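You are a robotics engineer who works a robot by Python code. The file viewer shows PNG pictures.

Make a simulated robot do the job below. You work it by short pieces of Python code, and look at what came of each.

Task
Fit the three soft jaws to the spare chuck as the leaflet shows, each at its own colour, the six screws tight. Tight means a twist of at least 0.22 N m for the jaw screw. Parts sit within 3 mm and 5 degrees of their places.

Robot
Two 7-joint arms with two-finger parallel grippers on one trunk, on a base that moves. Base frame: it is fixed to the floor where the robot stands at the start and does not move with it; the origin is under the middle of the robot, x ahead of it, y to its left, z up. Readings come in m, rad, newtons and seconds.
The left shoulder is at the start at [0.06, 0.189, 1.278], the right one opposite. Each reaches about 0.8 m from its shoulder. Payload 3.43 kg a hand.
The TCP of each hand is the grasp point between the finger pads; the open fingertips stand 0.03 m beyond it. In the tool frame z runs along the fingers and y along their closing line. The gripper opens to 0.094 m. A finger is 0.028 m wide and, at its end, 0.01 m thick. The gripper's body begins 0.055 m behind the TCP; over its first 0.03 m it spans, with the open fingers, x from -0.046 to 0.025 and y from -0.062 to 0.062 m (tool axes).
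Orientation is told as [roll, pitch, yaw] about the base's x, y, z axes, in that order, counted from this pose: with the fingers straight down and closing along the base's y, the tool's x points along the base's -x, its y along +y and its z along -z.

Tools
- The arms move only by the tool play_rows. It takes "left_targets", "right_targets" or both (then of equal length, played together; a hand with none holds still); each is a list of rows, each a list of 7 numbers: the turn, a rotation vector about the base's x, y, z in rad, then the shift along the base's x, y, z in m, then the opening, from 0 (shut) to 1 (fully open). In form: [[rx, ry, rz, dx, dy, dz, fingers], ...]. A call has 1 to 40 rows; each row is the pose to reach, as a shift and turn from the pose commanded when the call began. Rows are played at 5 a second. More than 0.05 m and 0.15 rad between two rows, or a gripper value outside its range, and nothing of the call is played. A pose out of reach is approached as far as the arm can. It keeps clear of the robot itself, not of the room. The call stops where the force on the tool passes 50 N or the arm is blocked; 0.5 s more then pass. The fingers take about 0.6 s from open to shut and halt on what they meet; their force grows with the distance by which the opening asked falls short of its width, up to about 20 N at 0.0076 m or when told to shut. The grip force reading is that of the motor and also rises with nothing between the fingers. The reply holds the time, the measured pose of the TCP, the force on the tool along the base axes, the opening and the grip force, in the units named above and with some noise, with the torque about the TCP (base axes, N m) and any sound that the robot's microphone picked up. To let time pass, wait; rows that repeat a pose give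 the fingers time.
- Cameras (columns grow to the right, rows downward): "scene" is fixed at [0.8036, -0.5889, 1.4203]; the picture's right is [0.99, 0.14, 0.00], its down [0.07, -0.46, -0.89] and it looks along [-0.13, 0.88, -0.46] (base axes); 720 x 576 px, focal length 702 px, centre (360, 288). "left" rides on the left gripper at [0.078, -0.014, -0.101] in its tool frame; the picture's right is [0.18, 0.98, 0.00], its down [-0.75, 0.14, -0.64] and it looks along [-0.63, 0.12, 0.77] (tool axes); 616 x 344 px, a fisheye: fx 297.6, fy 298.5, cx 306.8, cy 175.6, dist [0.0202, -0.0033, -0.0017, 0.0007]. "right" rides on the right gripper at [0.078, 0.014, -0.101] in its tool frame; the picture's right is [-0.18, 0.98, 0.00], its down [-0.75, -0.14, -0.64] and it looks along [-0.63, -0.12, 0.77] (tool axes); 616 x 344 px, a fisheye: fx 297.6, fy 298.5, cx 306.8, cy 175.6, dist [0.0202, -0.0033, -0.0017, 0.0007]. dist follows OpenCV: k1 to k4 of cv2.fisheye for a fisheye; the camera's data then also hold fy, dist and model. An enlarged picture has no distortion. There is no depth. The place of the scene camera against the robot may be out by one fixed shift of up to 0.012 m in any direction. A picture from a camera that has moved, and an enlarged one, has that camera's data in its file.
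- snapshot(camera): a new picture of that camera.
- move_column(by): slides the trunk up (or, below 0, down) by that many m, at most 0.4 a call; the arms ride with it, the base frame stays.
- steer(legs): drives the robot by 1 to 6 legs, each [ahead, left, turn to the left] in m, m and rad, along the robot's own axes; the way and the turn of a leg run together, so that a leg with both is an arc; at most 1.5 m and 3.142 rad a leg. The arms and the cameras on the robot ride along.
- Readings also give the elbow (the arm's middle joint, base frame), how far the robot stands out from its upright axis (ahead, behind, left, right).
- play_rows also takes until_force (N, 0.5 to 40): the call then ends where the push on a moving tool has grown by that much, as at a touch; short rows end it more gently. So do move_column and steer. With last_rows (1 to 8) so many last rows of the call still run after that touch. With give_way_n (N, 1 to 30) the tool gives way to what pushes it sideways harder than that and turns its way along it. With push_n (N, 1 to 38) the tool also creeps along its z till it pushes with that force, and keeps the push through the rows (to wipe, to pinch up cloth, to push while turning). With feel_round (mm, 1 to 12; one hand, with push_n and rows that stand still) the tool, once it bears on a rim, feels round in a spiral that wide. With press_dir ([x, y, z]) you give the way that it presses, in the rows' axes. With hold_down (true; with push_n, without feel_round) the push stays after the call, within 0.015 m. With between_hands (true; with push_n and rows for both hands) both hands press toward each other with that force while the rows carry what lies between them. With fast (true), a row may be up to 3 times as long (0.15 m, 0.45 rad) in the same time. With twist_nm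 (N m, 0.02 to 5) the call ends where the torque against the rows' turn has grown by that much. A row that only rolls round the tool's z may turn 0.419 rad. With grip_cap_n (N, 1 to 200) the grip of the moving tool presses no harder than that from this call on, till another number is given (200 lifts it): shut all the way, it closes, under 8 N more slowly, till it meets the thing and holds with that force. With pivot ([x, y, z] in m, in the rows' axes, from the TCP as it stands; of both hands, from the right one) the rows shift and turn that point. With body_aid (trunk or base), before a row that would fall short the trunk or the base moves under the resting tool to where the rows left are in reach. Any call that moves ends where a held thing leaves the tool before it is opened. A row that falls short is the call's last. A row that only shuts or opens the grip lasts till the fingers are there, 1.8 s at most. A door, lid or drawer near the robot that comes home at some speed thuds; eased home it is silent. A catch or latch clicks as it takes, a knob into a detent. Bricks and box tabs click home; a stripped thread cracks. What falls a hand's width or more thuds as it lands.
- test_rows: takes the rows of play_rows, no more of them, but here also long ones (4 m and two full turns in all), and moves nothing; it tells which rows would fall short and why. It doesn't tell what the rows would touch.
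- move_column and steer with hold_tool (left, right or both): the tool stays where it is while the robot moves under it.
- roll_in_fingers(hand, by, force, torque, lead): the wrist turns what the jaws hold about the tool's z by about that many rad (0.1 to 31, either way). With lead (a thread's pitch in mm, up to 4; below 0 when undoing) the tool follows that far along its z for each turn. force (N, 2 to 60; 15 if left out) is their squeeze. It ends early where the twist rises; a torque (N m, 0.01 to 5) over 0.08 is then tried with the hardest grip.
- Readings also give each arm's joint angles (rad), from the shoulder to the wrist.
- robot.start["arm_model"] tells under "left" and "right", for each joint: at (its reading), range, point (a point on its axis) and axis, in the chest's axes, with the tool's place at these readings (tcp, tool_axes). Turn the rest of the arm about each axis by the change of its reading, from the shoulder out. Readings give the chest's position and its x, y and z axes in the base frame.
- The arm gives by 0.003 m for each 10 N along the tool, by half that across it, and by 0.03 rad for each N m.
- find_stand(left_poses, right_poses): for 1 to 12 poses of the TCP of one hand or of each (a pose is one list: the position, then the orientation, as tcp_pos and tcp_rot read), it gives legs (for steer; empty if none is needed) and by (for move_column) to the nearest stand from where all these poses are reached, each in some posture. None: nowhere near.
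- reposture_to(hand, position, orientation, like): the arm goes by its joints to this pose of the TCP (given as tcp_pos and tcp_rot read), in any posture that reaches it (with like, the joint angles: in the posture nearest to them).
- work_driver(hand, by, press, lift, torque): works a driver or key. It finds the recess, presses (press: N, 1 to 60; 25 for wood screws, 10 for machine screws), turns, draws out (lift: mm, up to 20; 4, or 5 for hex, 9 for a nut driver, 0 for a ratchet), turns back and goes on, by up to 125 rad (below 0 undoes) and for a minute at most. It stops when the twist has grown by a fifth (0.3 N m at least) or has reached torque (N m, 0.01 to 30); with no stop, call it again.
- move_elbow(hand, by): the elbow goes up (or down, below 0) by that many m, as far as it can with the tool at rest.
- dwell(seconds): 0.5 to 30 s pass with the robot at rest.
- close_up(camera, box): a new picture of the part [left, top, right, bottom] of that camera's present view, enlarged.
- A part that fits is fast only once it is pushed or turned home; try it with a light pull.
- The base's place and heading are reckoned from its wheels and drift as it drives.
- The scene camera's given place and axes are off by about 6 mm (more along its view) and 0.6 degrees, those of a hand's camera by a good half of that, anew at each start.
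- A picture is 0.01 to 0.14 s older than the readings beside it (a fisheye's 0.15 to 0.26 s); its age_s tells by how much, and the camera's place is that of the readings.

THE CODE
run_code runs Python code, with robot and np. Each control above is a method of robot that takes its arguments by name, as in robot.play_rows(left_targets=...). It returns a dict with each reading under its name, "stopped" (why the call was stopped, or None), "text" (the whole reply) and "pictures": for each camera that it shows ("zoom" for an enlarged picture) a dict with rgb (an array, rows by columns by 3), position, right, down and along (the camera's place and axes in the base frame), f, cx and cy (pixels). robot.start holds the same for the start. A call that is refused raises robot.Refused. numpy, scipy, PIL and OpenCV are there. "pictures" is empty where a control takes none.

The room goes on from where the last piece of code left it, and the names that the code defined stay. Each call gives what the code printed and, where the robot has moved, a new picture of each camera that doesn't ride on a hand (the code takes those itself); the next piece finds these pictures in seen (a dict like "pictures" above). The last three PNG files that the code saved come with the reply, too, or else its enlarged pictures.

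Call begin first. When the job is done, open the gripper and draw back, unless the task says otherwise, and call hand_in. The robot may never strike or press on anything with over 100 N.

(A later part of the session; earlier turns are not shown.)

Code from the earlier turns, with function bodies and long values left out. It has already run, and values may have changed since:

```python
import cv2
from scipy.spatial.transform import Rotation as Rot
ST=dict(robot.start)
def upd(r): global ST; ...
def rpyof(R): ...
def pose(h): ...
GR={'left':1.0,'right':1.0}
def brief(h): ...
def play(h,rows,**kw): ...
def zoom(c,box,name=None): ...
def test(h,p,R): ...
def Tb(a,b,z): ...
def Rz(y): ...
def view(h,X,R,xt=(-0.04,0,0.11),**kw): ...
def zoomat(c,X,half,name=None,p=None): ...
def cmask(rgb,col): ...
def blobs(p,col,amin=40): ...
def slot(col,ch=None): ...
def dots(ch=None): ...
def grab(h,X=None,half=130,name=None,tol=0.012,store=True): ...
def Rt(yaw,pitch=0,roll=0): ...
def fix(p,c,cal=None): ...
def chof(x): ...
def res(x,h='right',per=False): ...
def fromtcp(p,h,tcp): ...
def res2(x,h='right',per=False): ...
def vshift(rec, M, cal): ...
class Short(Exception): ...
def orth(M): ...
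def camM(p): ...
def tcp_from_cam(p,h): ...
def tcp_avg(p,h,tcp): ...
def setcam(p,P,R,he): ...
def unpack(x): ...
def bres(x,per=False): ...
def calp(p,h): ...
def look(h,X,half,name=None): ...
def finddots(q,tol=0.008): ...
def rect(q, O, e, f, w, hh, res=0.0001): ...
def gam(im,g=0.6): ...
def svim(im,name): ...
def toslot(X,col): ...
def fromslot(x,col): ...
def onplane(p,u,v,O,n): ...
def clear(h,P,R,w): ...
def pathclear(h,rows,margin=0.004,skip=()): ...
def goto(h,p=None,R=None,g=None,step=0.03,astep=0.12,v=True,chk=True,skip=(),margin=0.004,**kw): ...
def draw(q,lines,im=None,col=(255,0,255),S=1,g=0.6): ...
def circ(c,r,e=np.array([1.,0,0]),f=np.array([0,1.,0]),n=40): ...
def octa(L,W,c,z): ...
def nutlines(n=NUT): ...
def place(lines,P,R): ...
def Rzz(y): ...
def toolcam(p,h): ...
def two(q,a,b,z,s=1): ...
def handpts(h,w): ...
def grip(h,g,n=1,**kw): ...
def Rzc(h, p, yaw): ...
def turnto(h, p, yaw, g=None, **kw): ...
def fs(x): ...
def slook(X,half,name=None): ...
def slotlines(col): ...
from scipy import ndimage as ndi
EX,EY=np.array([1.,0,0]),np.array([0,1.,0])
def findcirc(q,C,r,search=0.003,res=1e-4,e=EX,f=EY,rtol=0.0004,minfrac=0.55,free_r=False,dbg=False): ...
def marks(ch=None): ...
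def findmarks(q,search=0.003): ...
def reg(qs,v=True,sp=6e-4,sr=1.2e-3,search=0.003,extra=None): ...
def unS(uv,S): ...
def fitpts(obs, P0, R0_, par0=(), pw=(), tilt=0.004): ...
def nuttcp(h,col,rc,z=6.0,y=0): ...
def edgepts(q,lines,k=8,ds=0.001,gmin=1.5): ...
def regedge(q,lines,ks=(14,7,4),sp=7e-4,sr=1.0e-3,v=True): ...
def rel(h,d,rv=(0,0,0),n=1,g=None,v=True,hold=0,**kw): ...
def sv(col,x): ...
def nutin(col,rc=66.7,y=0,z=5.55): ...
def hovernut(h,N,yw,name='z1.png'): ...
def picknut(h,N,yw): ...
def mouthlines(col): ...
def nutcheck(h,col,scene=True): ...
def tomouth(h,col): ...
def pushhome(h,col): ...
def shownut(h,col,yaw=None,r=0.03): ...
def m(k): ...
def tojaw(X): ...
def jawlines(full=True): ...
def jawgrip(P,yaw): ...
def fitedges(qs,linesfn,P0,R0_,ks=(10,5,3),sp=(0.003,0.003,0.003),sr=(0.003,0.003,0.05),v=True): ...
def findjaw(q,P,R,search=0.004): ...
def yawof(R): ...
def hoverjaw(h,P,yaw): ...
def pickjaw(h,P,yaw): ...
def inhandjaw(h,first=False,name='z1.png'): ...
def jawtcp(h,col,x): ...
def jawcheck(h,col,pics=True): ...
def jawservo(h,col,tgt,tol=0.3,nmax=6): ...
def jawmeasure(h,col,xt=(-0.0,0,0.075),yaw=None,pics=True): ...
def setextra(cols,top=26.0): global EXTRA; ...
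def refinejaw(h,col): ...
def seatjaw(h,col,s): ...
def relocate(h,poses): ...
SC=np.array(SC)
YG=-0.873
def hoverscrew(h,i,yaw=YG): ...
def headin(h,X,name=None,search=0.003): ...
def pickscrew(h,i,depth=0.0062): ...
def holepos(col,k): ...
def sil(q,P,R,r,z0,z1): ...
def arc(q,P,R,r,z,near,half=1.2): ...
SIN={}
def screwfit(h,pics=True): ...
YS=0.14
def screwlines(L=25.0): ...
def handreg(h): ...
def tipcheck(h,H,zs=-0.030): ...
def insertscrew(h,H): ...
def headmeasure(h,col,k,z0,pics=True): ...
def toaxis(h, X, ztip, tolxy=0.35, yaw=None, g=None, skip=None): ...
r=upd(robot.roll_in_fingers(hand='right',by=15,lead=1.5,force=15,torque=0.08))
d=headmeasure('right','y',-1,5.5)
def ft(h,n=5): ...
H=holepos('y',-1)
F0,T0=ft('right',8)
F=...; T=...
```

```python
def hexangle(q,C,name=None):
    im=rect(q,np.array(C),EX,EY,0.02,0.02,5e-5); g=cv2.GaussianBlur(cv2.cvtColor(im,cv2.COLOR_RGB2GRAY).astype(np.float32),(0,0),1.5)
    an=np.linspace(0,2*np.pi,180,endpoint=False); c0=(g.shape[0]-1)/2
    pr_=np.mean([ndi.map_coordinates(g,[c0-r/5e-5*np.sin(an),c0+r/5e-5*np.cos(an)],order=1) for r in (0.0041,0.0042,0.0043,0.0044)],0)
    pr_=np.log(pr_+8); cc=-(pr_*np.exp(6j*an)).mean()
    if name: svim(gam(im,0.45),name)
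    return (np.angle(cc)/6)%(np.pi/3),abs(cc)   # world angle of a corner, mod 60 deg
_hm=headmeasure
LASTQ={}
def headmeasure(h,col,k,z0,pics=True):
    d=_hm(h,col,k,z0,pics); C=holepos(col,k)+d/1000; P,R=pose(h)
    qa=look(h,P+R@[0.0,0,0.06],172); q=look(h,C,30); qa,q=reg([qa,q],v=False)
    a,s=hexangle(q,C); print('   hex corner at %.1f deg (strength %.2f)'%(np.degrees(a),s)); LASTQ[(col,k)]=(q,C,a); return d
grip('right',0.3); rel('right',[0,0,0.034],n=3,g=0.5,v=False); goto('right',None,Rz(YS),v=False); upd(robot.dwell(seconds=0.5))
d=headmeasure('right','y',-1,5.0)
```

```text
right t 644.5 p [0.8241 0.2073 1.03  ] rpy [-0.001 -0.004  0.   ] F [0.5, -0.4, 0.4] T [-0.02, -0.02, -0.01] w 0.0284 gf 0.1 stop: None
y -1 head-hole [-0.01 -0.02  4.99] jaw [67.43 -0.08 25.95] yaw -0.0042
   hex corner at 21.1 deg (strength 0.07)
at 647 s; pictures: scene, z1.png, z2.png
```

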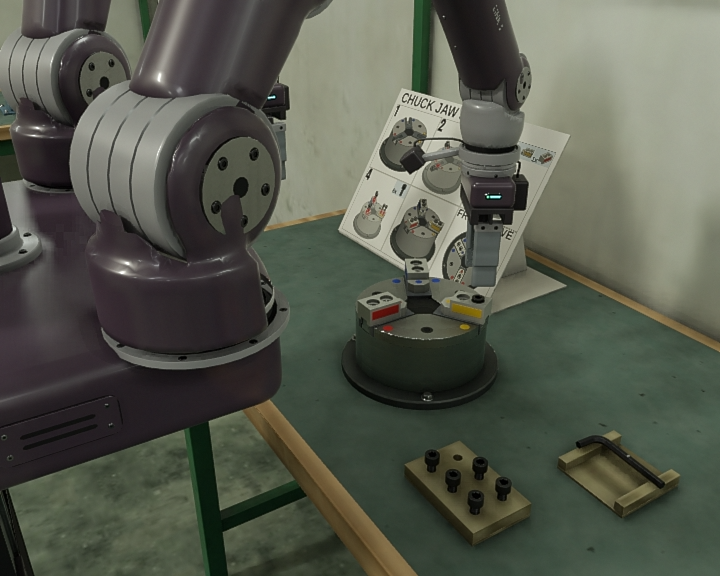

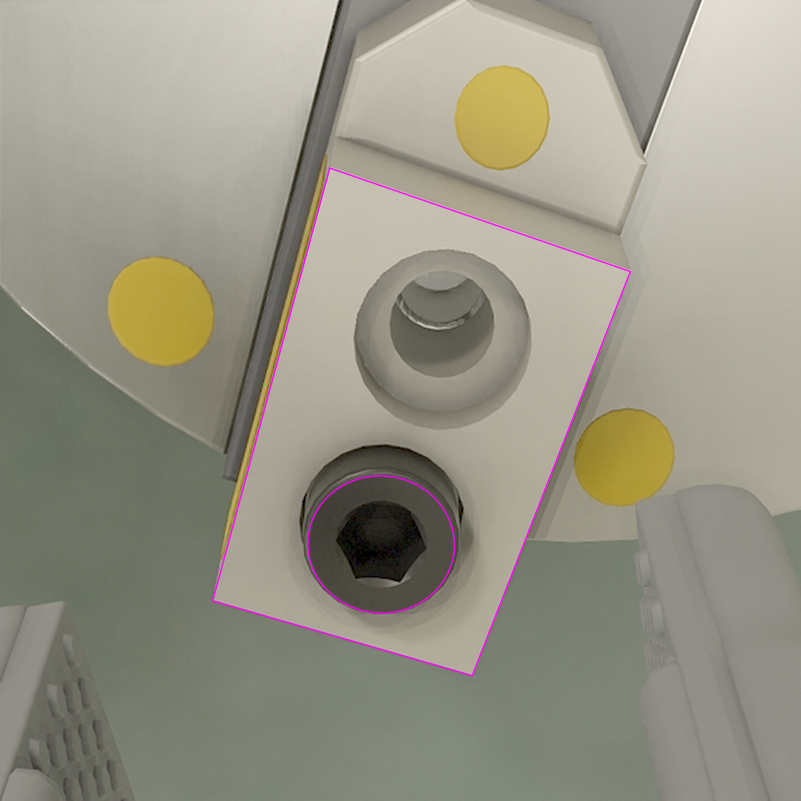

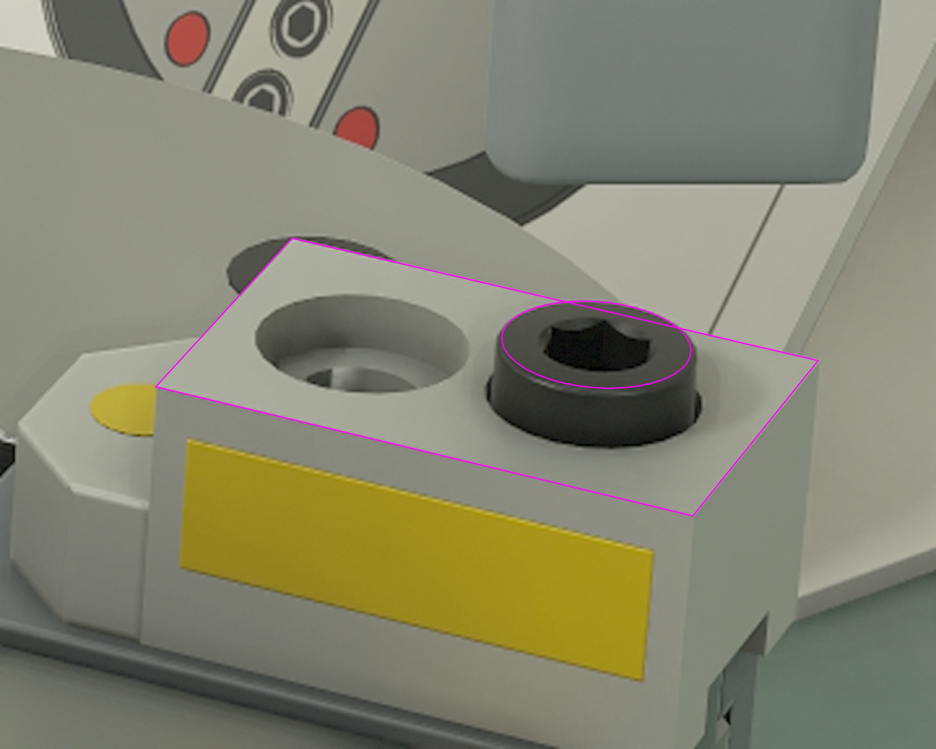

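```python
def tail(r): return r['text'].split('chest axes')[1].split('\n',1)[1] if '\n' in r['text'].split('chest axes')[1] else ''
H=holepos('y',-1)
toaxis('right',H,H[2]+0.0008,g=0.27,yaw=0.3)
r=upd(robot.roll_in_fingers(hand='right',by=4,lead=0.2,force=20,torque=0.3)); print(tail(r)); brief('right')
rel('right',[0,0,0.034],n=3,g=0.5,v=False); goto('right',None,Rz(YS),v=False); upd(robot.dwell(seconds=0.5))
d=headmeasure('right','y',-1,5.0)
hexangle(*LASTQ[('y',-1)][:2],'z3.png')
```

```text
axis error [-0.16  0.15 -0.51] marks 3 iters 5
fingers rolled: 3.997
strokes: 3
right t 671.1 p [0.8237 0.2054 1.0285] rpy [ 0.001 -0.006 -0.525] F [-0.6, 0.5, 0.7] T [0.04, 0.02, 0.02] w 0.0227 gf 0.1 stop: None
y -1 head-hole [-0.04 -0.03  4.96] jaw [67.44 -0.08 25.94] yaw -0.0052
   hex corner at 44.1 deg (strength 0.11)
at 674 s; pictures: scene, z1.png, z2.png, z3.png
```

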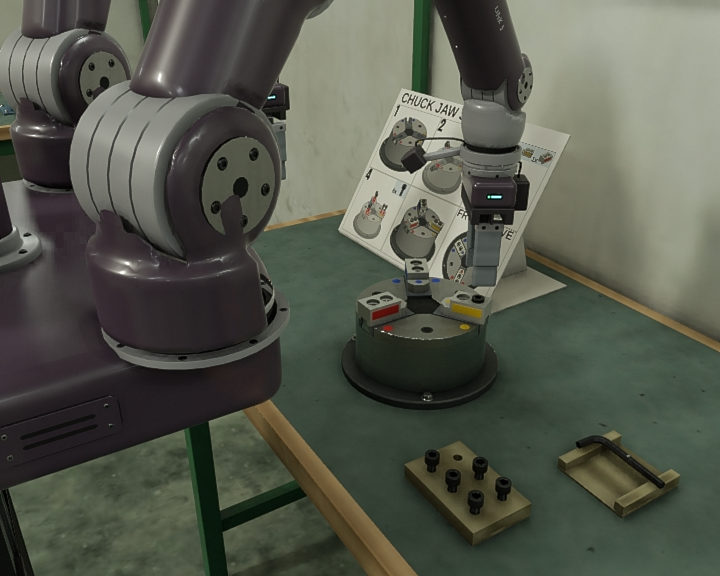

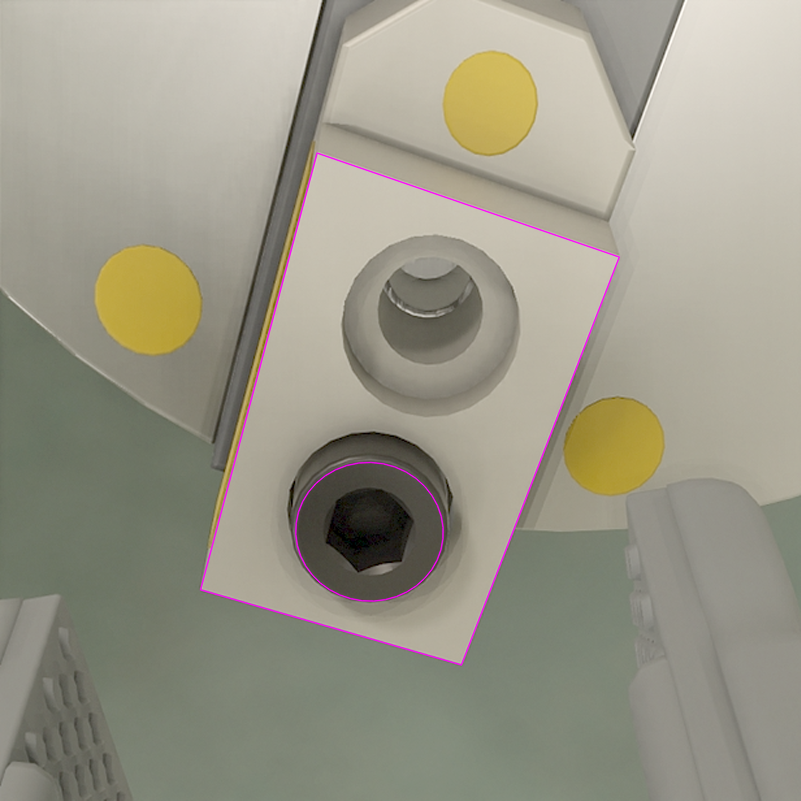

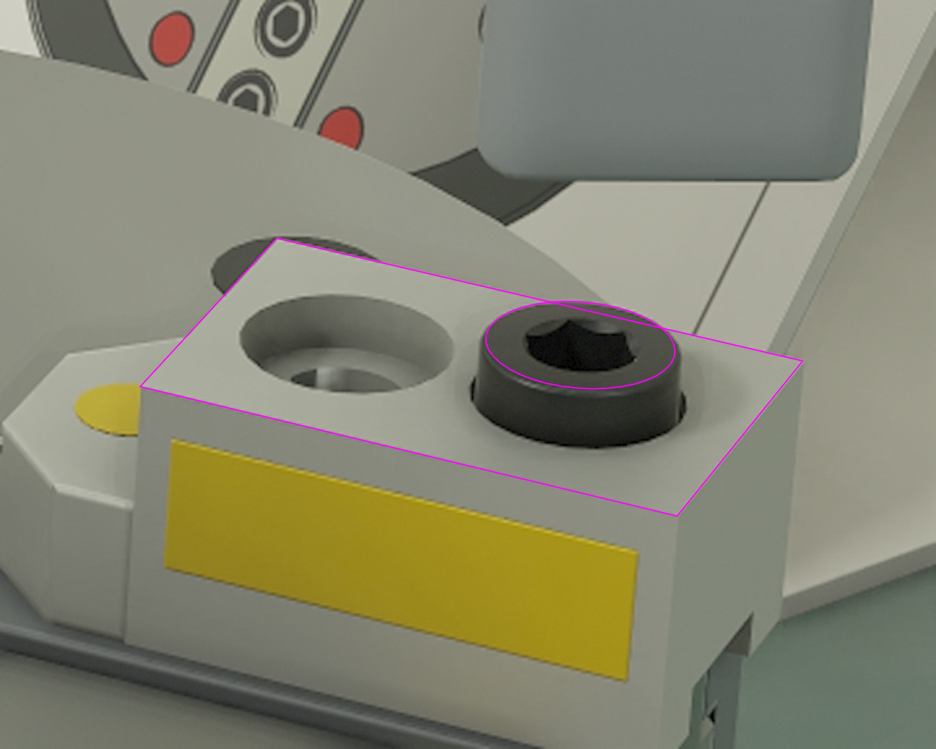

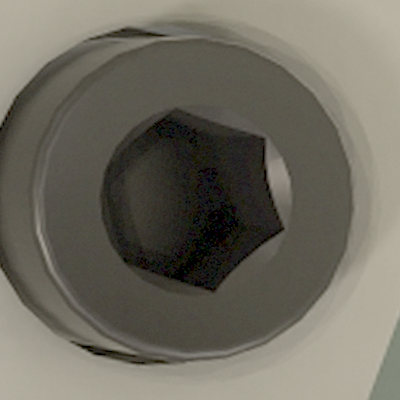

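```python
ZS=0.9200; SC[:,2]=ZS
def hoverscrew(h,i,yaw=YG):
    turnto(h,[SC[i][0],SC[i][1],1.02],yaw,g=0.27,v=False); goto(h,SC[i]+[0,0,0.040],Rz(yaw),step=0.012,v=False); upd(robot.dwell(seconds=0.6))
def pickscrew(h,i,depth=0.0062):
    xt,q,c=headin(h,SC[i]); tgt=np.array([0,0,0.030-depth])
    rel(h,q['tR']@(xt-tgt),n=5,until_force=4,v=False)
    if ST['stopped']: raise Short(ST['text'])
    for it in range(6):
        upd(robot.dwell(seconds=0.5)); xt,q,c=headin(h,c); d=xt-tgt
        if abs(d[0])<0.00035 and abs(d[1])<0.0006 and abs(d[2])<0.0007: break
        d[2]*=0.7; rel(h,q['tR']@d*0.85,n=2,v=False)
    grip(h,0.0,3)
    if not 0.0135<ST[h+'_gripper_width']<0.0168: raise Short('grip width')
    rel(h,[0,0,0.022],n=8,until_force=8,v=False)
    if ST['stopped']: raise Short(ST['text'])
    rel(h,[0,0,0.03],n=2); SIN[h]=(np.array([xt[0],0,xt[2]]),np.diag([1.,-1,-1]))
def carryscrew(h,col,k):
    H=holepos(col,k); P=pose(h)[0]
    goto(h,[P[0],P[1]+0.03,1.09],Rz(-0.5),v=False)
    goto(h,H+[0,0,0.06+0.03],Rz(YS),v=False); goto(h,H+[0,0,0.06+0.008],Rz(YS),step=0.006); upd(robot.dwell(seconds=0.6))
    Ps,Rs=screwfit(h); print('tip-hole',(Ps+Rs@[0,0,-0.035]-H)*1000); return H
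def leave(h):
    P=pose(h)[0]; goto(h,[P[0],P[1],1.075],v=False); goto(h,[0.82,0.07,1.075],Rz(-0.4),v=False)
leave('right'); hoverscrew('right',3); pickscrew('right',3,0.0052); H=carryscrew('right','y',1)
```

```text
head in tool [-0.39  0.82 40.59] r 8.03 frac 0.69
head in tool [ 0.03  0.43 25.84] r 8.05 frac 0.65
head in tool [-0.    0.46 25.84] r 8.05 frac 0.65
head in tool [-0.34 -1.09 24.87] r 7.89 frac 0.64
head in tool [ 1.4   0.47 23.69] r 8.02 frac 0.65
head in tool [-0.55 -0.01 25.78] r 7.88 frac 0.68
head in tool [ 0.34 -0.14 24.81] r 8.05 frac 0.62
right t 689.1 p [ 0.8305 -0.0057  0.9448] rpy [ 0.     0.003 -0.873] F [0.1, -0.7, 0.5] T [0.0, -0.01, 0.02] w 0.0155 gf 20.5 stop: None
right t 692.0 p [ 0.8302 -0.0047  0.9959] rpy [ 0.     0.003 -0.873] F [0.7, -0.5, -0.5] T [-0.04, 0.01, 0.04] w 0.0155 gf 19.8 stop: None
right t 696.7 p [0.8054 0.2119 1.0648] rpy [-0.006  0.001  0.14 ] F [-0.6, 0.7, -0.4] T [-0.02, 0.03, 0.03] w 0.0155 gf 19.9 stop: None
reg [4, 0] [ 0.96 -1.09  0.26 -0.26 -0.15 -0.18] res 0.31
fitedges 69 [-0.01 -0.06 -0.03  2.35 -1.7   0.  ] med px 0.26 inl 0.88
head in tool [-0.01 -0.07 24.8 ] tip [-0.81  0.17 59.79]
tip-hole [ 0.2248 -1.2597  7.799 ]
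at 697 s; pictures: scene, z1.png, z2.png
```

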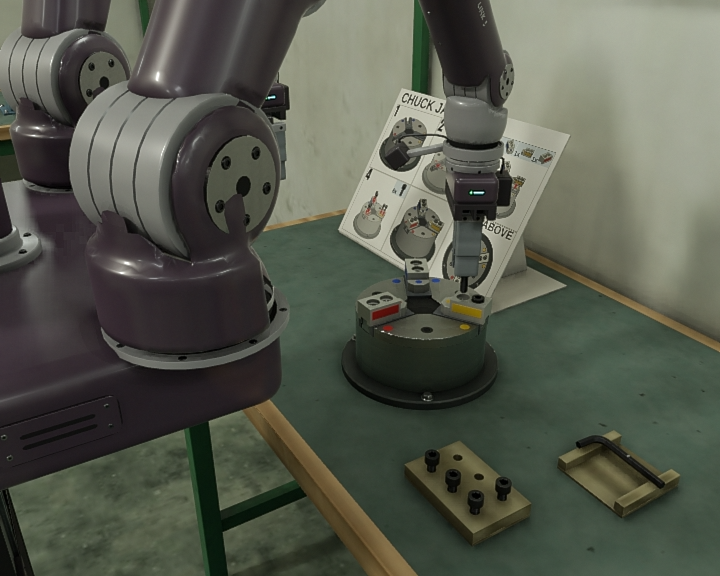

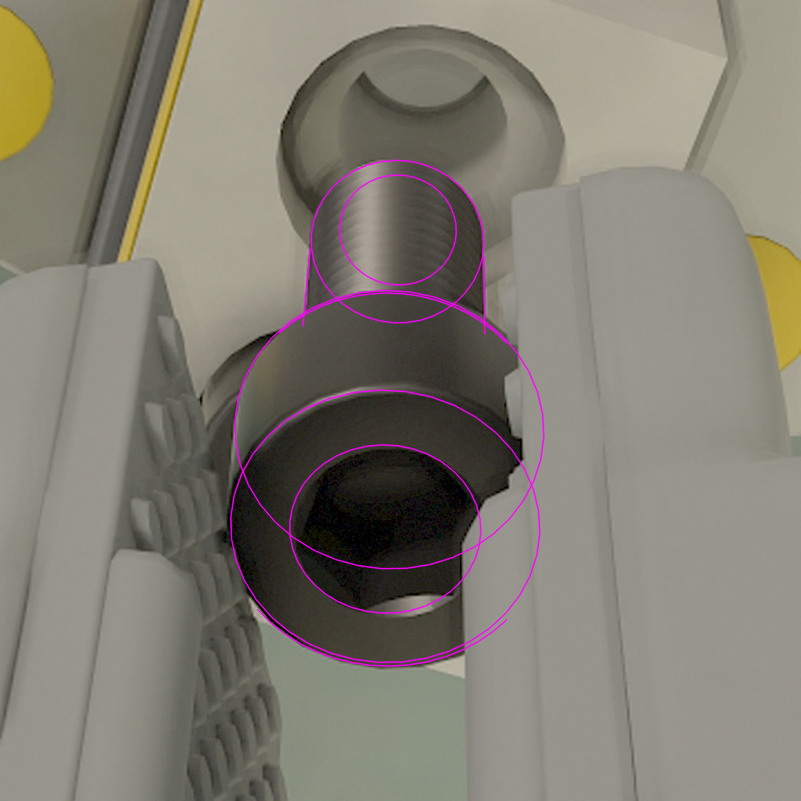

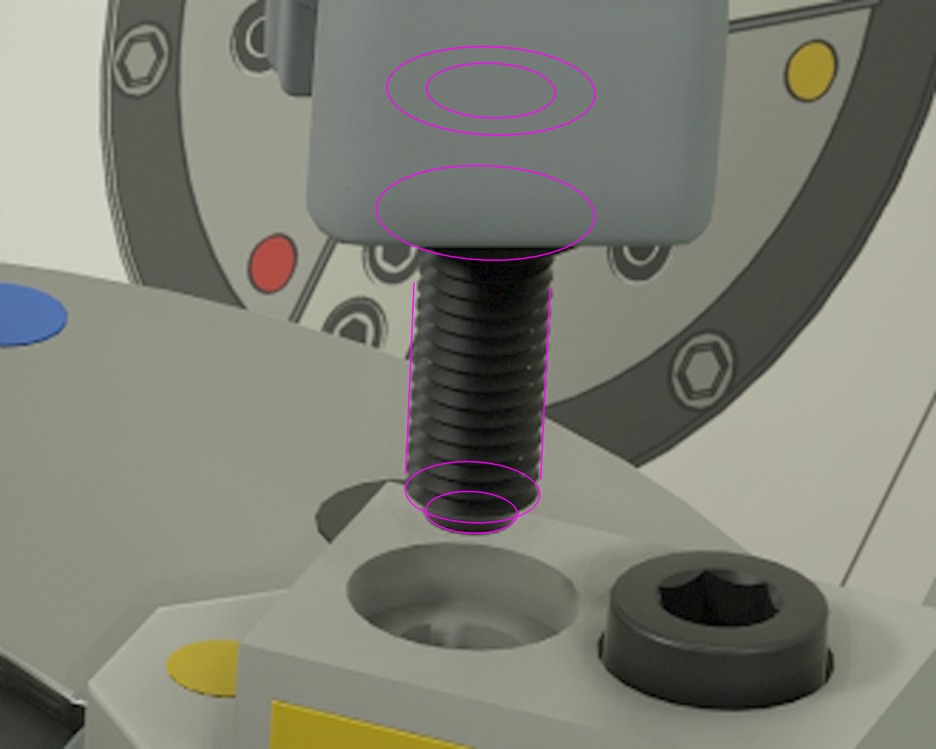

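```python
def startscrew(h,col,k,by=6.3):
    H=holepos(col,k)
    tip=insertscrew(h,H)
    if tip[2]>-21.5: raise Short('screw not down: %s'%tip)
    tip,mid,ax=tipcheck(h,H)
    rel(h,np.array([-ax[0]*0.7,-ax[1]*0.7,min(-24.2-tip[2],-0.3)])/1000,n=4,until_force=3); upd(robot.dwell(seconds=0.5))
    tip,mid,ax=tipcheck(h,H)
    if np.hypot(*ax[:2])>0.5 or tip[2]>-23.3: rel(h,np.array([-ax[0]*0.8,-ax[1]*0.8,-0.4])/1000,n=2,hold=2); tip,mid,ax=tipcheck(h,H)
    r=upd(robot.roll_in_fingers(hand=h,by=by,lead=1.5,force=15,torque=0.08)); print(tail(r)); GR[h]=ST[h+'_gripper_width']/0.094
    tipcheck(h,H)
    return up_measure(h,col,k,10)
def up_measure(h,col,k,z0):
    rel(h,[0,0,0.012],n=2,g=0.3,v=False); rel(h,[0,0,0.024],n=2,g=0.5,v=False); turnto(h,None,YS,v=False); upd(robot.dwell(seconds=0.5))
    return headmeasure(h,col,k,z0)
d=startscrew('right','y',1)
```

```text
marks 4 tip-hole [ 0.23 -1.26  7.8 ] axis-hole [-0.54 -1.35 41.59] F [0.1, 0.4, -0.3] tilt [-0.0005 -0.0057]
marks 4 tip-hole [-0.29  0.56  0.95] axis-hole [-1.06  0.44 34.74] F [0.3, 0.3, 0.1] tilt [-0.0004 -0.0047]
marks 4 tip-hole [0.18 0.18 1.  ] axis-hole [-0.6   0.1  34.79] F [-0.6, -0.6, -0.7] tilt [-0.0002 -0.0058]
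right t 701.6 p [0.8047 0.2136 1.0474] rpy [-0.006  0.001  0.14 ] F [-0.1, -0.1, -0.3] T [0.0, 0.02, -0.04] w 0.0155 gf 19.9 stop: None
marks 4 tip-hole [ -0.02   0.27 -10.53] axis-hole [-0.77  0.14 23.26] F [0.0, -0.1, -0.7] tilt [-0.001  -0.0044]
right t 704.9 p [0.8042 0.2118 1.0366] rpy [-0.004  0.001  0.14 ] F [-0.4, 1.2, 0.5] T [0.05, 0.07, 0.0] w 0.0155 gf 20.3 stop: None
marks 4 tip-hole [  0.08   0.11 -22.37] axis-hole [-0.62 -0.05 11.42] F [-0.9, 1.0, 3.1] tilt [-0.0026 -0.0036]
marks 4 tip-hole [  0.08   0.11 -22.38] axis-hole [-0.62 -0.05 11.41] F [-0.9, 1.0, 3.1] tilt [-0.0026 -0.0036]
right t 707.0 p [0.8043 0.2118 1.0366] rpy [-0.006  0.003  0.14 ] F [-1.2, -0.8, -1.1] T [0.02, 0.03, 0.0] w 0.0155 gf 20.2 stop: stopped in row 4 (right hand): the force on the tool changed by as much as was asked; the commanded pose now lies on the row's line, as far along as the tool got
marks 4 tip-hole [  0.13   0.11 -22.36] axis-hole [-0.63 -0.06 11.43] F [0.9, 1.5, 0.3] tilt [-0.0008 -0.0033]
right t 708.4 p [0.8043 0.2117 1.0366] rpy [-0.004  0.001  0.14 ] F [-1.8, 1.6, 2.6] T [0.04, 0.02, 0.02] w 0.0155 gf 20.5 stop: None
marks 4 tip-hole [  0.11   0.08 -22.35] axis-hole [-0.63 -0.09 11.44] F [-1.8, 1.6, 2.6] tilt [-0.0014 -0.0033]
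fingers rolled: 6.301
strokes: 4
marks 4 tip-hole [  1.54  -0.13 -23.21] axis-hole [ 0.61 -0.49 10.58] F [0.0, 0.2, 0.3] tilt [0.0041 0.0028]
y 1 head-hole [ 0.14  0.09 10.77] jaw [67.49 -0.05 25.92] yaw -0.0048
   hex corner at 47.8 deg (strength 0.12)
at 735 s; pictures: scene, z1.png, z2.png
```

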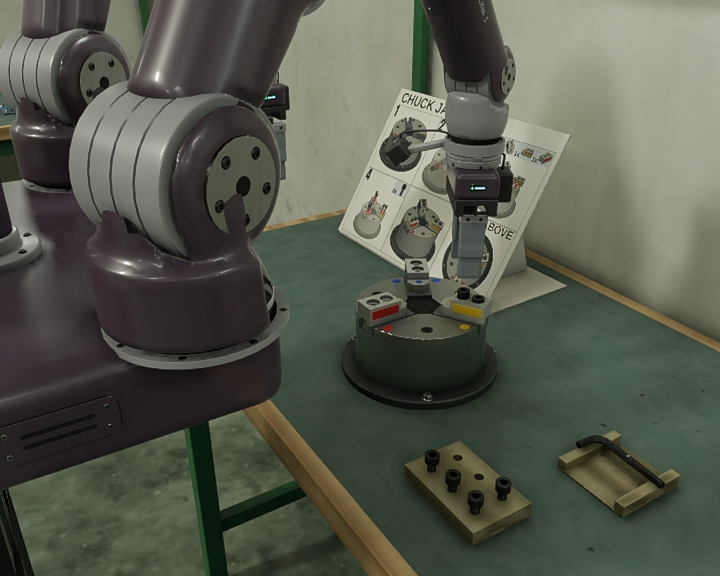

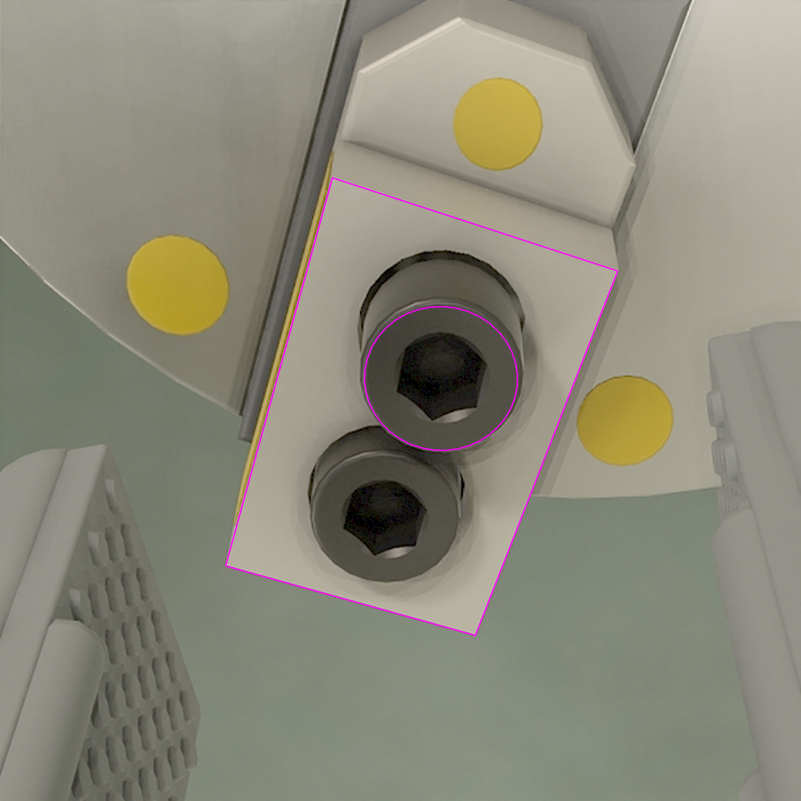

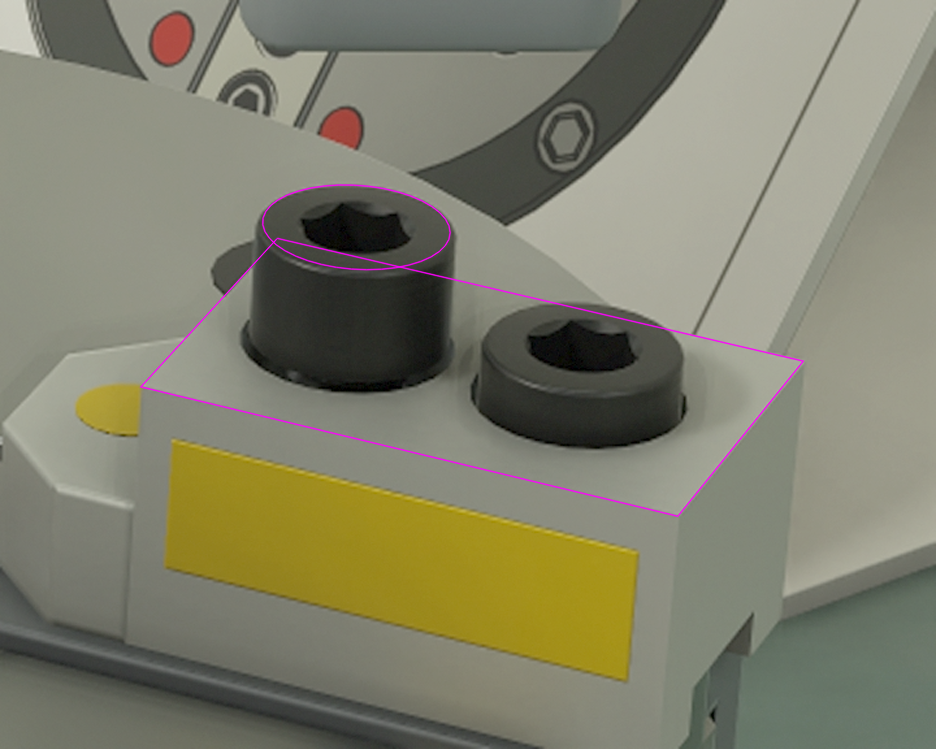

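```python
def rundown(h,col,k,ztip,by,lead,z0,d=None):
    H=holepos(col,k)
    toaxis(h,H+(d*np.array([0.5,0.5,0])/1000 if d is not None else 0),H[2]+ztip/1000,g=0.27,yaw=YS)
    r=upd(robot.roll_in_fingers(hand=h,by=by,lead=lead,force=15,torque=0.08)); print(tail(r)); GR[h]=ST[h+'_gripper_width']/0.094
    st=r['stopped']; qa,n=handreg(h); print('tips-hole',np.round((qa['tP']+qa['tR']@[0,0,0.03]-H)*1000,2))
    return up_measure(h,col,k,z0),st
d,st=rundown('right','y',1,6.2,11,0.6,8.3,d)
```

```text
axis error [ 0.37  0.   -0.18] marks 4 iters 5
fingers rolled: 10.996
strokes: 7
tips-hole [ 0.55 -0.92  4.56]
y 1 head-hole [0.18 0.06 8.31] jaw [67.48 -0.05 25.87] yaw -0.0048
   hex corner at 36.7 deg (strength 0.11)
at 789 s; pictures: scene, z1.png, z2.png
```

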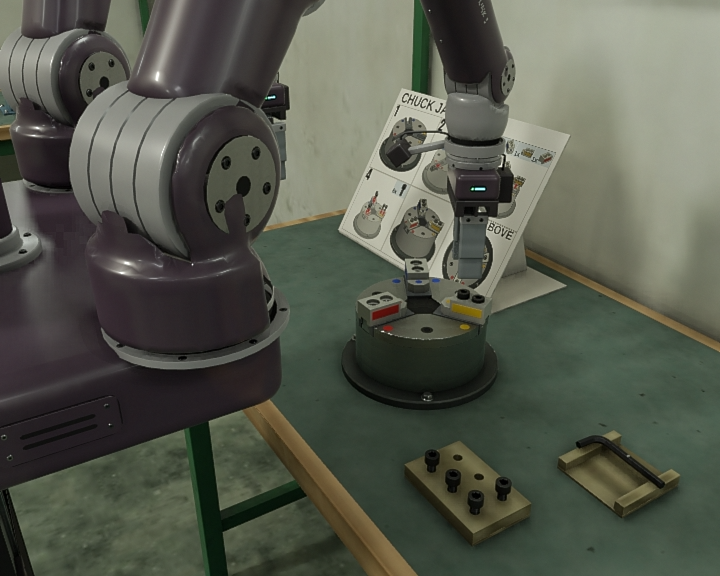

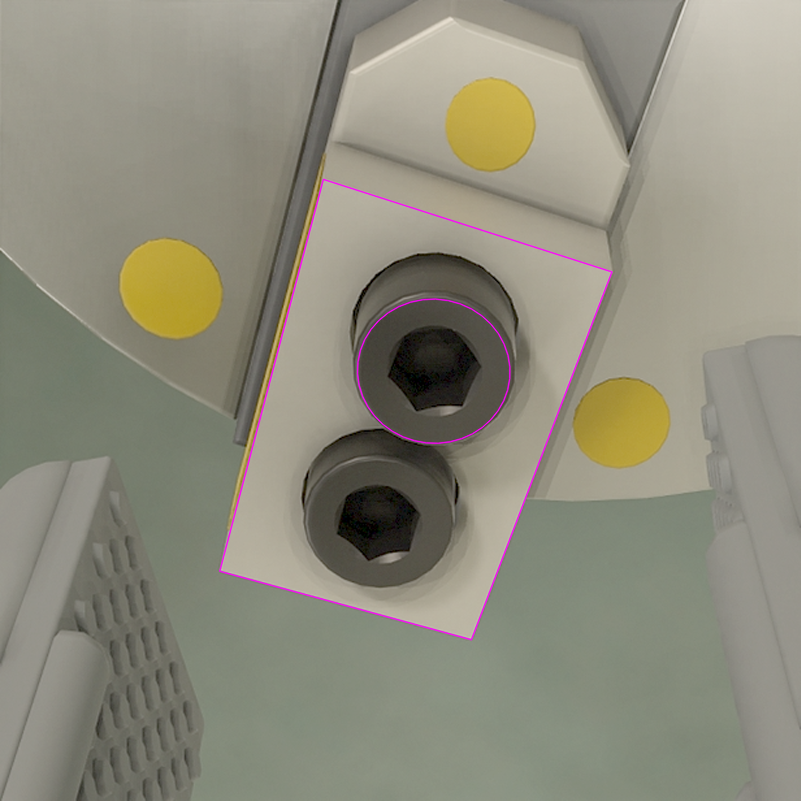

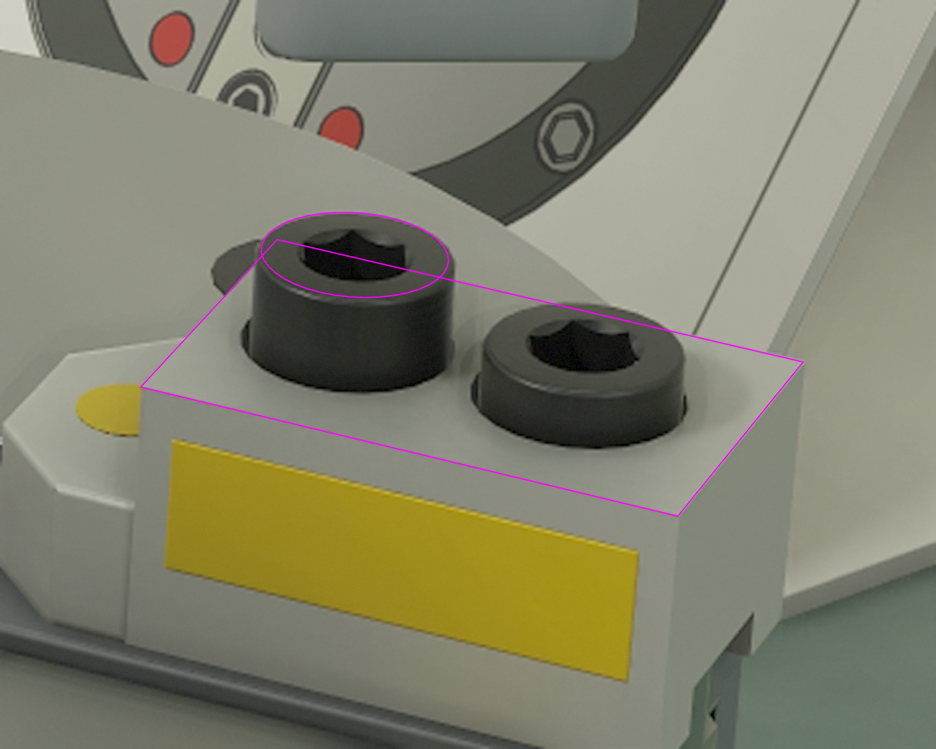

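```python
setextra('bry',top=38)
leave('right'); hoverscrew('right',0); pickscrew('right',0,0.0062); H=carryscrew('right','r',-1); print(ST['right_joint angles'])
```

```text
head in tool [-0.55  1.12 39.14] r 8.0 frac 0.69
head in tool [-0.72  0.48 23.4 ] r 8.03 frac 0.69
head in tool [ 0.51 -0.18 23.13] r 7.98 frac 0.71
head in tool [ 0.55 -0.14 23.08] r 7.98 frac 0.68
head in tool [ 0.34  0.26 23.48] r 7.97 frac 0.68
right t 802.1 p [ 0.7796 -0.0013  0.9448] rpy [-0.001 -0.001 -0.868] F [0.6, 0.0, -0.1] T [-0.01, 0.0, 0.02] w 0.0154 gf 20.3 stop: None
right t 805.6 p [ 0.7814 -0.0002  0.995 ] rpy [-0.001 -0.001 -0.868] F [0.2, 0.6, -0.5] T [0.01, -0.02, 0.0] w 0.0154 gf 20.6 stop: None
right t 810.5 p [0.6915 0.1854 1.0677] rpy [-0.005  0.001  0.143] F [0.3, -0.5, -0.6] T [-0.02, -0.01, -0.02] w 0.0154 gf 19.7 stop: None
reg [5, 0] [ 0.46 -0.68 -0.54  0.32  0.38 -0.65] res 0.59
fitedges 72 [ 0.07 -0.03 -0.1   0.95  1.03  0.  ] med px 0.3 inl 0.74
head in tool [-0.32  0.14 24.61] tip [-1.46 -0.31 59.59]
tip-hole [0.8392 1.1613 8.1048]
[-0.674, 0.499, 0.346, 1.822, 0.002, 0.476, 1.211]
at 811 s; pictures: scene, z1.png, z2.png
```

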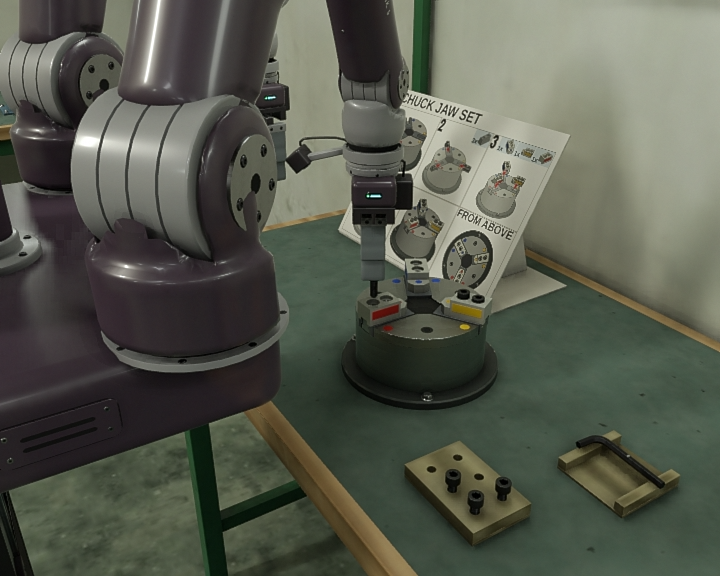

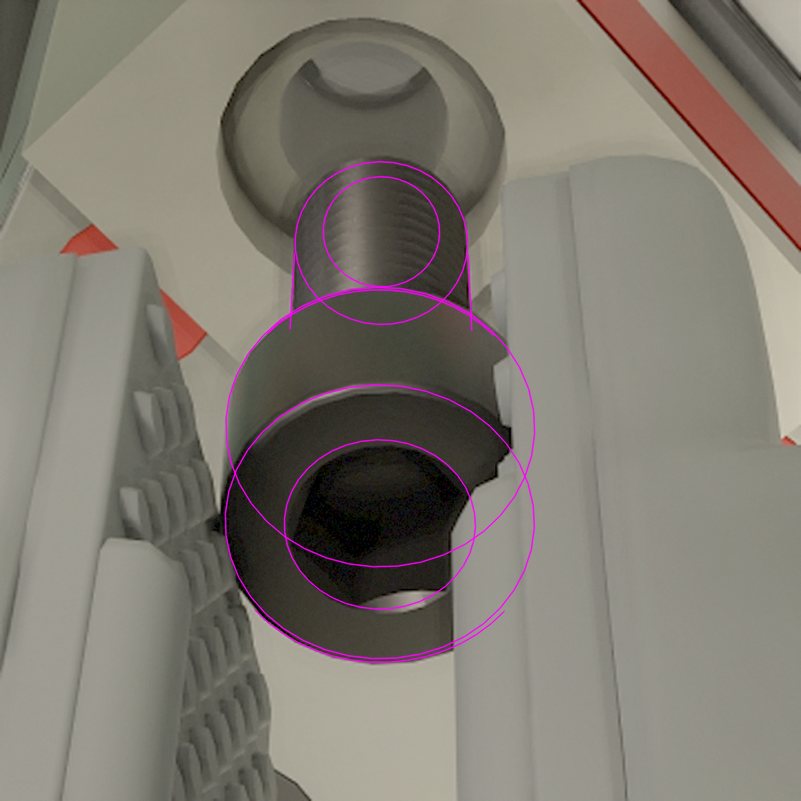

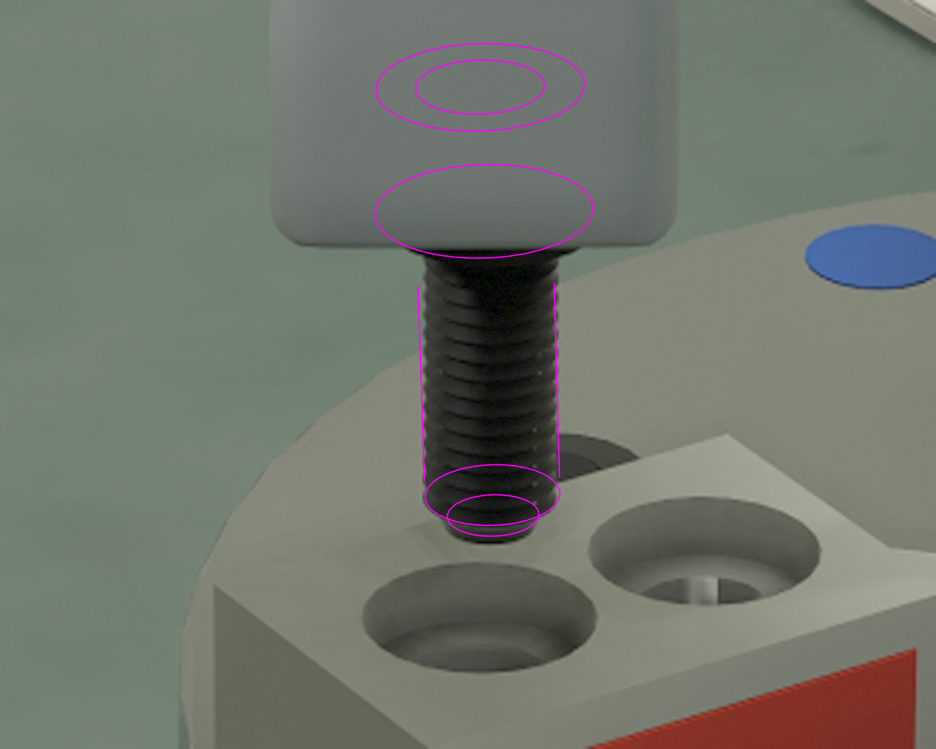

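```python
def setsin(h,head,tip):
    head=np.array(head)/1000; a=head-np.array(tip)/1000; a/=np.linalg.norm(a); x=EX-(EX@a)*a; x/=np.linalg.norm(x)
    SIN[h]=(head,np.stack([x,np.cross(a,x),a],1))
setsin('right',(-0.7,0.1,25.2),(-1.3,-0.2,60.2))
d=startscrew('right','r',-1)
```

```text
marks 5 tip-hole [0.68 1.25 7.47] axis-hole [-0.61  1.35 41.67] F [-0.3, -0.8, -0.2] tilt [-0.0008 -0.0026]
marks 5 tip-hole [-0.36  0.01  1.06] axis-hole [-1.65  0.1  35.25] F [0.0, -0.4, 0.1] tilt [-0.0006 -0.0022]
right t 814.6 p [0.6907 0.1819 1.0474] rpy [-0.005  0.001  0.143] F [0.5, 1.0, -0.9] T [0.01, 0.01, -0.01] w 0.0154 gf 20.4 stop: None
marks 3 tip-hole [ -1.06  -0.72 -10.31] axis-hole [-2.35 -0.61 23.88] F [0.3, 0.0, -1.1] tilt [-0.0006 -0.0029]
right t 817.9 p [0.6924 0.1825 1.037 ] rpy [-0.003  0.001  0.143] F [-0.8, 0.5, 0.5] T [-0.01, 0.03, 0.0] w 0.0154 gf 20.1 stop: None
marks 3 tip-hole [  0.45  -0.27 -22.33] axis-hole [-0.85 -0.17 11.86] F [-1.1, -0.3, -0.8] tilt [-0.0002 -0.0026]
marks 3 tip-hole [  0.45  -0.27 -22.32] axis-hole [-0.85 -0.17 11.87] F [-1.1, -0.3, -0.8] tilt [-0.0002 -0.0026]
right t 819.5 p [0.6924 0.1826 1.0365] rpy [-0.001  0.004  0.144] F [-1.9, 1.2, 0.0] T [0.06, 0.05, 0.0] w 0.0154 gf 19.9 stop: stopped in row 2 (right hand): the force on the tool changed by as much as was asked; the commanded pose now lies on the row's line, as far along as the tool got
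marks 3 tip-hole [  0.31  -0.05 -22.69] axis-hole [-0.91 -0.01 11.5 ] F [-2.4, 0.7, -0.8] tilt [-0.0027 -0.0008]
right t 820.8 p [0.6924 0.1826 1.0365] rpy [-0.001  0.002  0.144] F [-1.1, 1.8, 0.2] T [0.09, 0.04, 0.05] w 0.0154 gf 20.3 stop: None
marks 3 tip-hole [  0.35  -0.05 -22.73] axis-hole [-0.92 -0.02 11.46] F [-1.1, 1.8, 0.2] tilt [-0.0014 -0.0006]
fingers rolled: 6.301
strokes: 3
marks 4 tip-hole [  1.42  -0.57 -23.81] axis-hole [ 0.2  -0.64 10.39] F [0.3, -1.2, 0.0] tilt [-0.0028  0.0028]
r -1 head-hole [ 0.1   0.08 10.1 ] jaw [66.97  0.07 25.99] yaw -0.0014
   hex corner at 43.0 deg (strength 0.12)
at 848 s; pictures: scene, z1.png, z2.png
```

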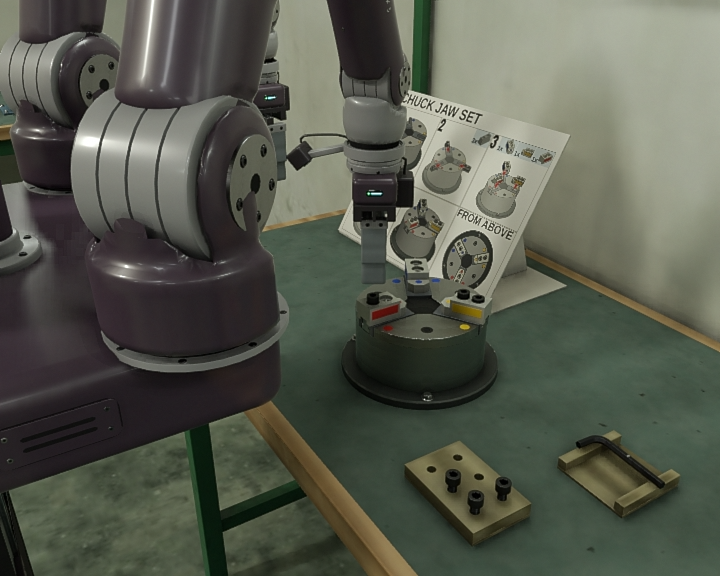

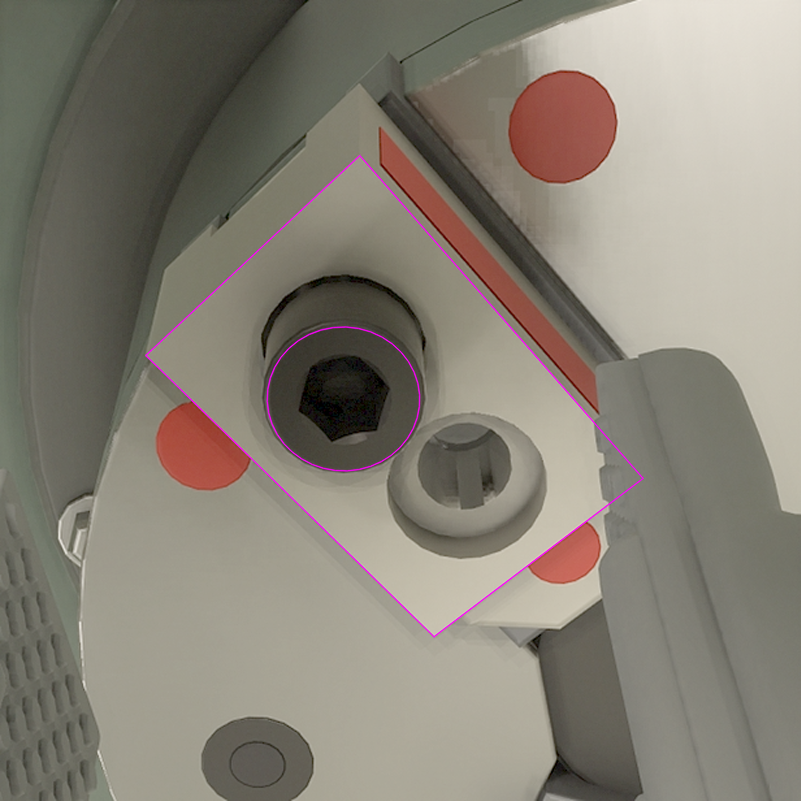

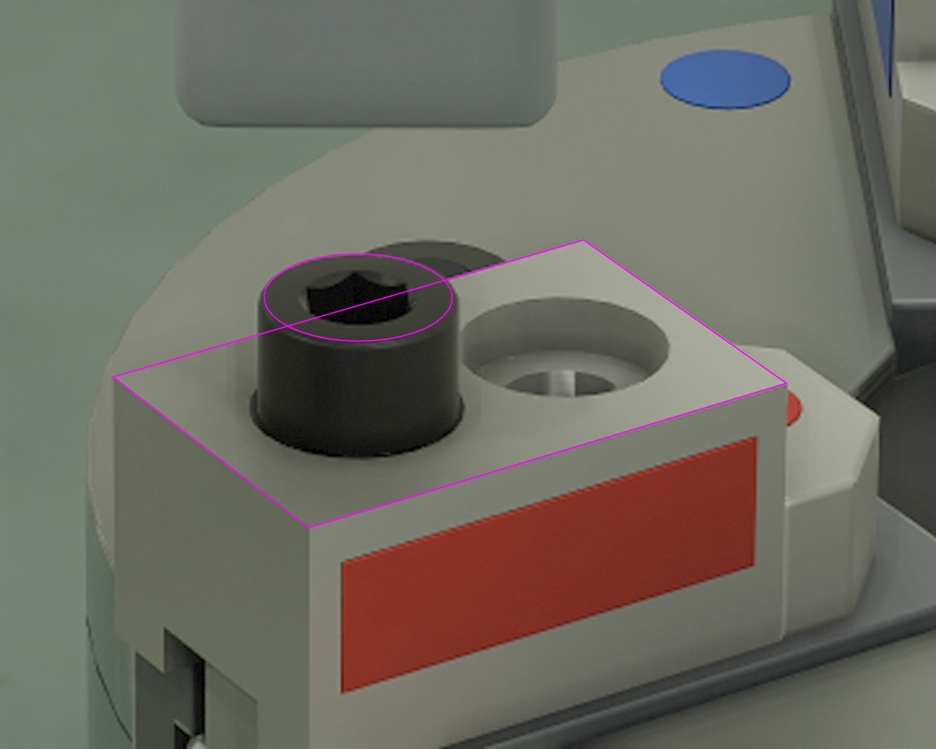

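```python
d,st=rundown('right','r',-1,4.8,12.6,1.5,7.2,d)
if not st and d[2]<8: d,st=rundown('right','r',-1,2.4,14,1.0,5.2,d)
```

```text
axis error [-0.09 -0.06 -0.02] marks 3 iters 3
fingers rolled: 12.601
strokes: 5
tips-hole [-0.79 -0.2   3.42]
r -1 head-hole [-0.1   0.05  7.15] jaw [68.26  0.1  26.01] yaw -0.0063
   hex corner at 5.2 deg (strength 0.12)
axis error [ 0.08  0.29 -0.3 ] marks 3 iters 5
fingers rolled: 11.292
strokes: 6
stopped: the twist at the wrist rose to the torque asked for
tips-hole [0.71 0.48 0.79]
r -1 head-hole [0.27 0.09 5.04] jaw [68.15 -0.37 25.98] yaw 0.0058
   hex corner at 52.8 deg (strength 0.15)
at 958 s; pictures: scene, z1.png, z2.png
```

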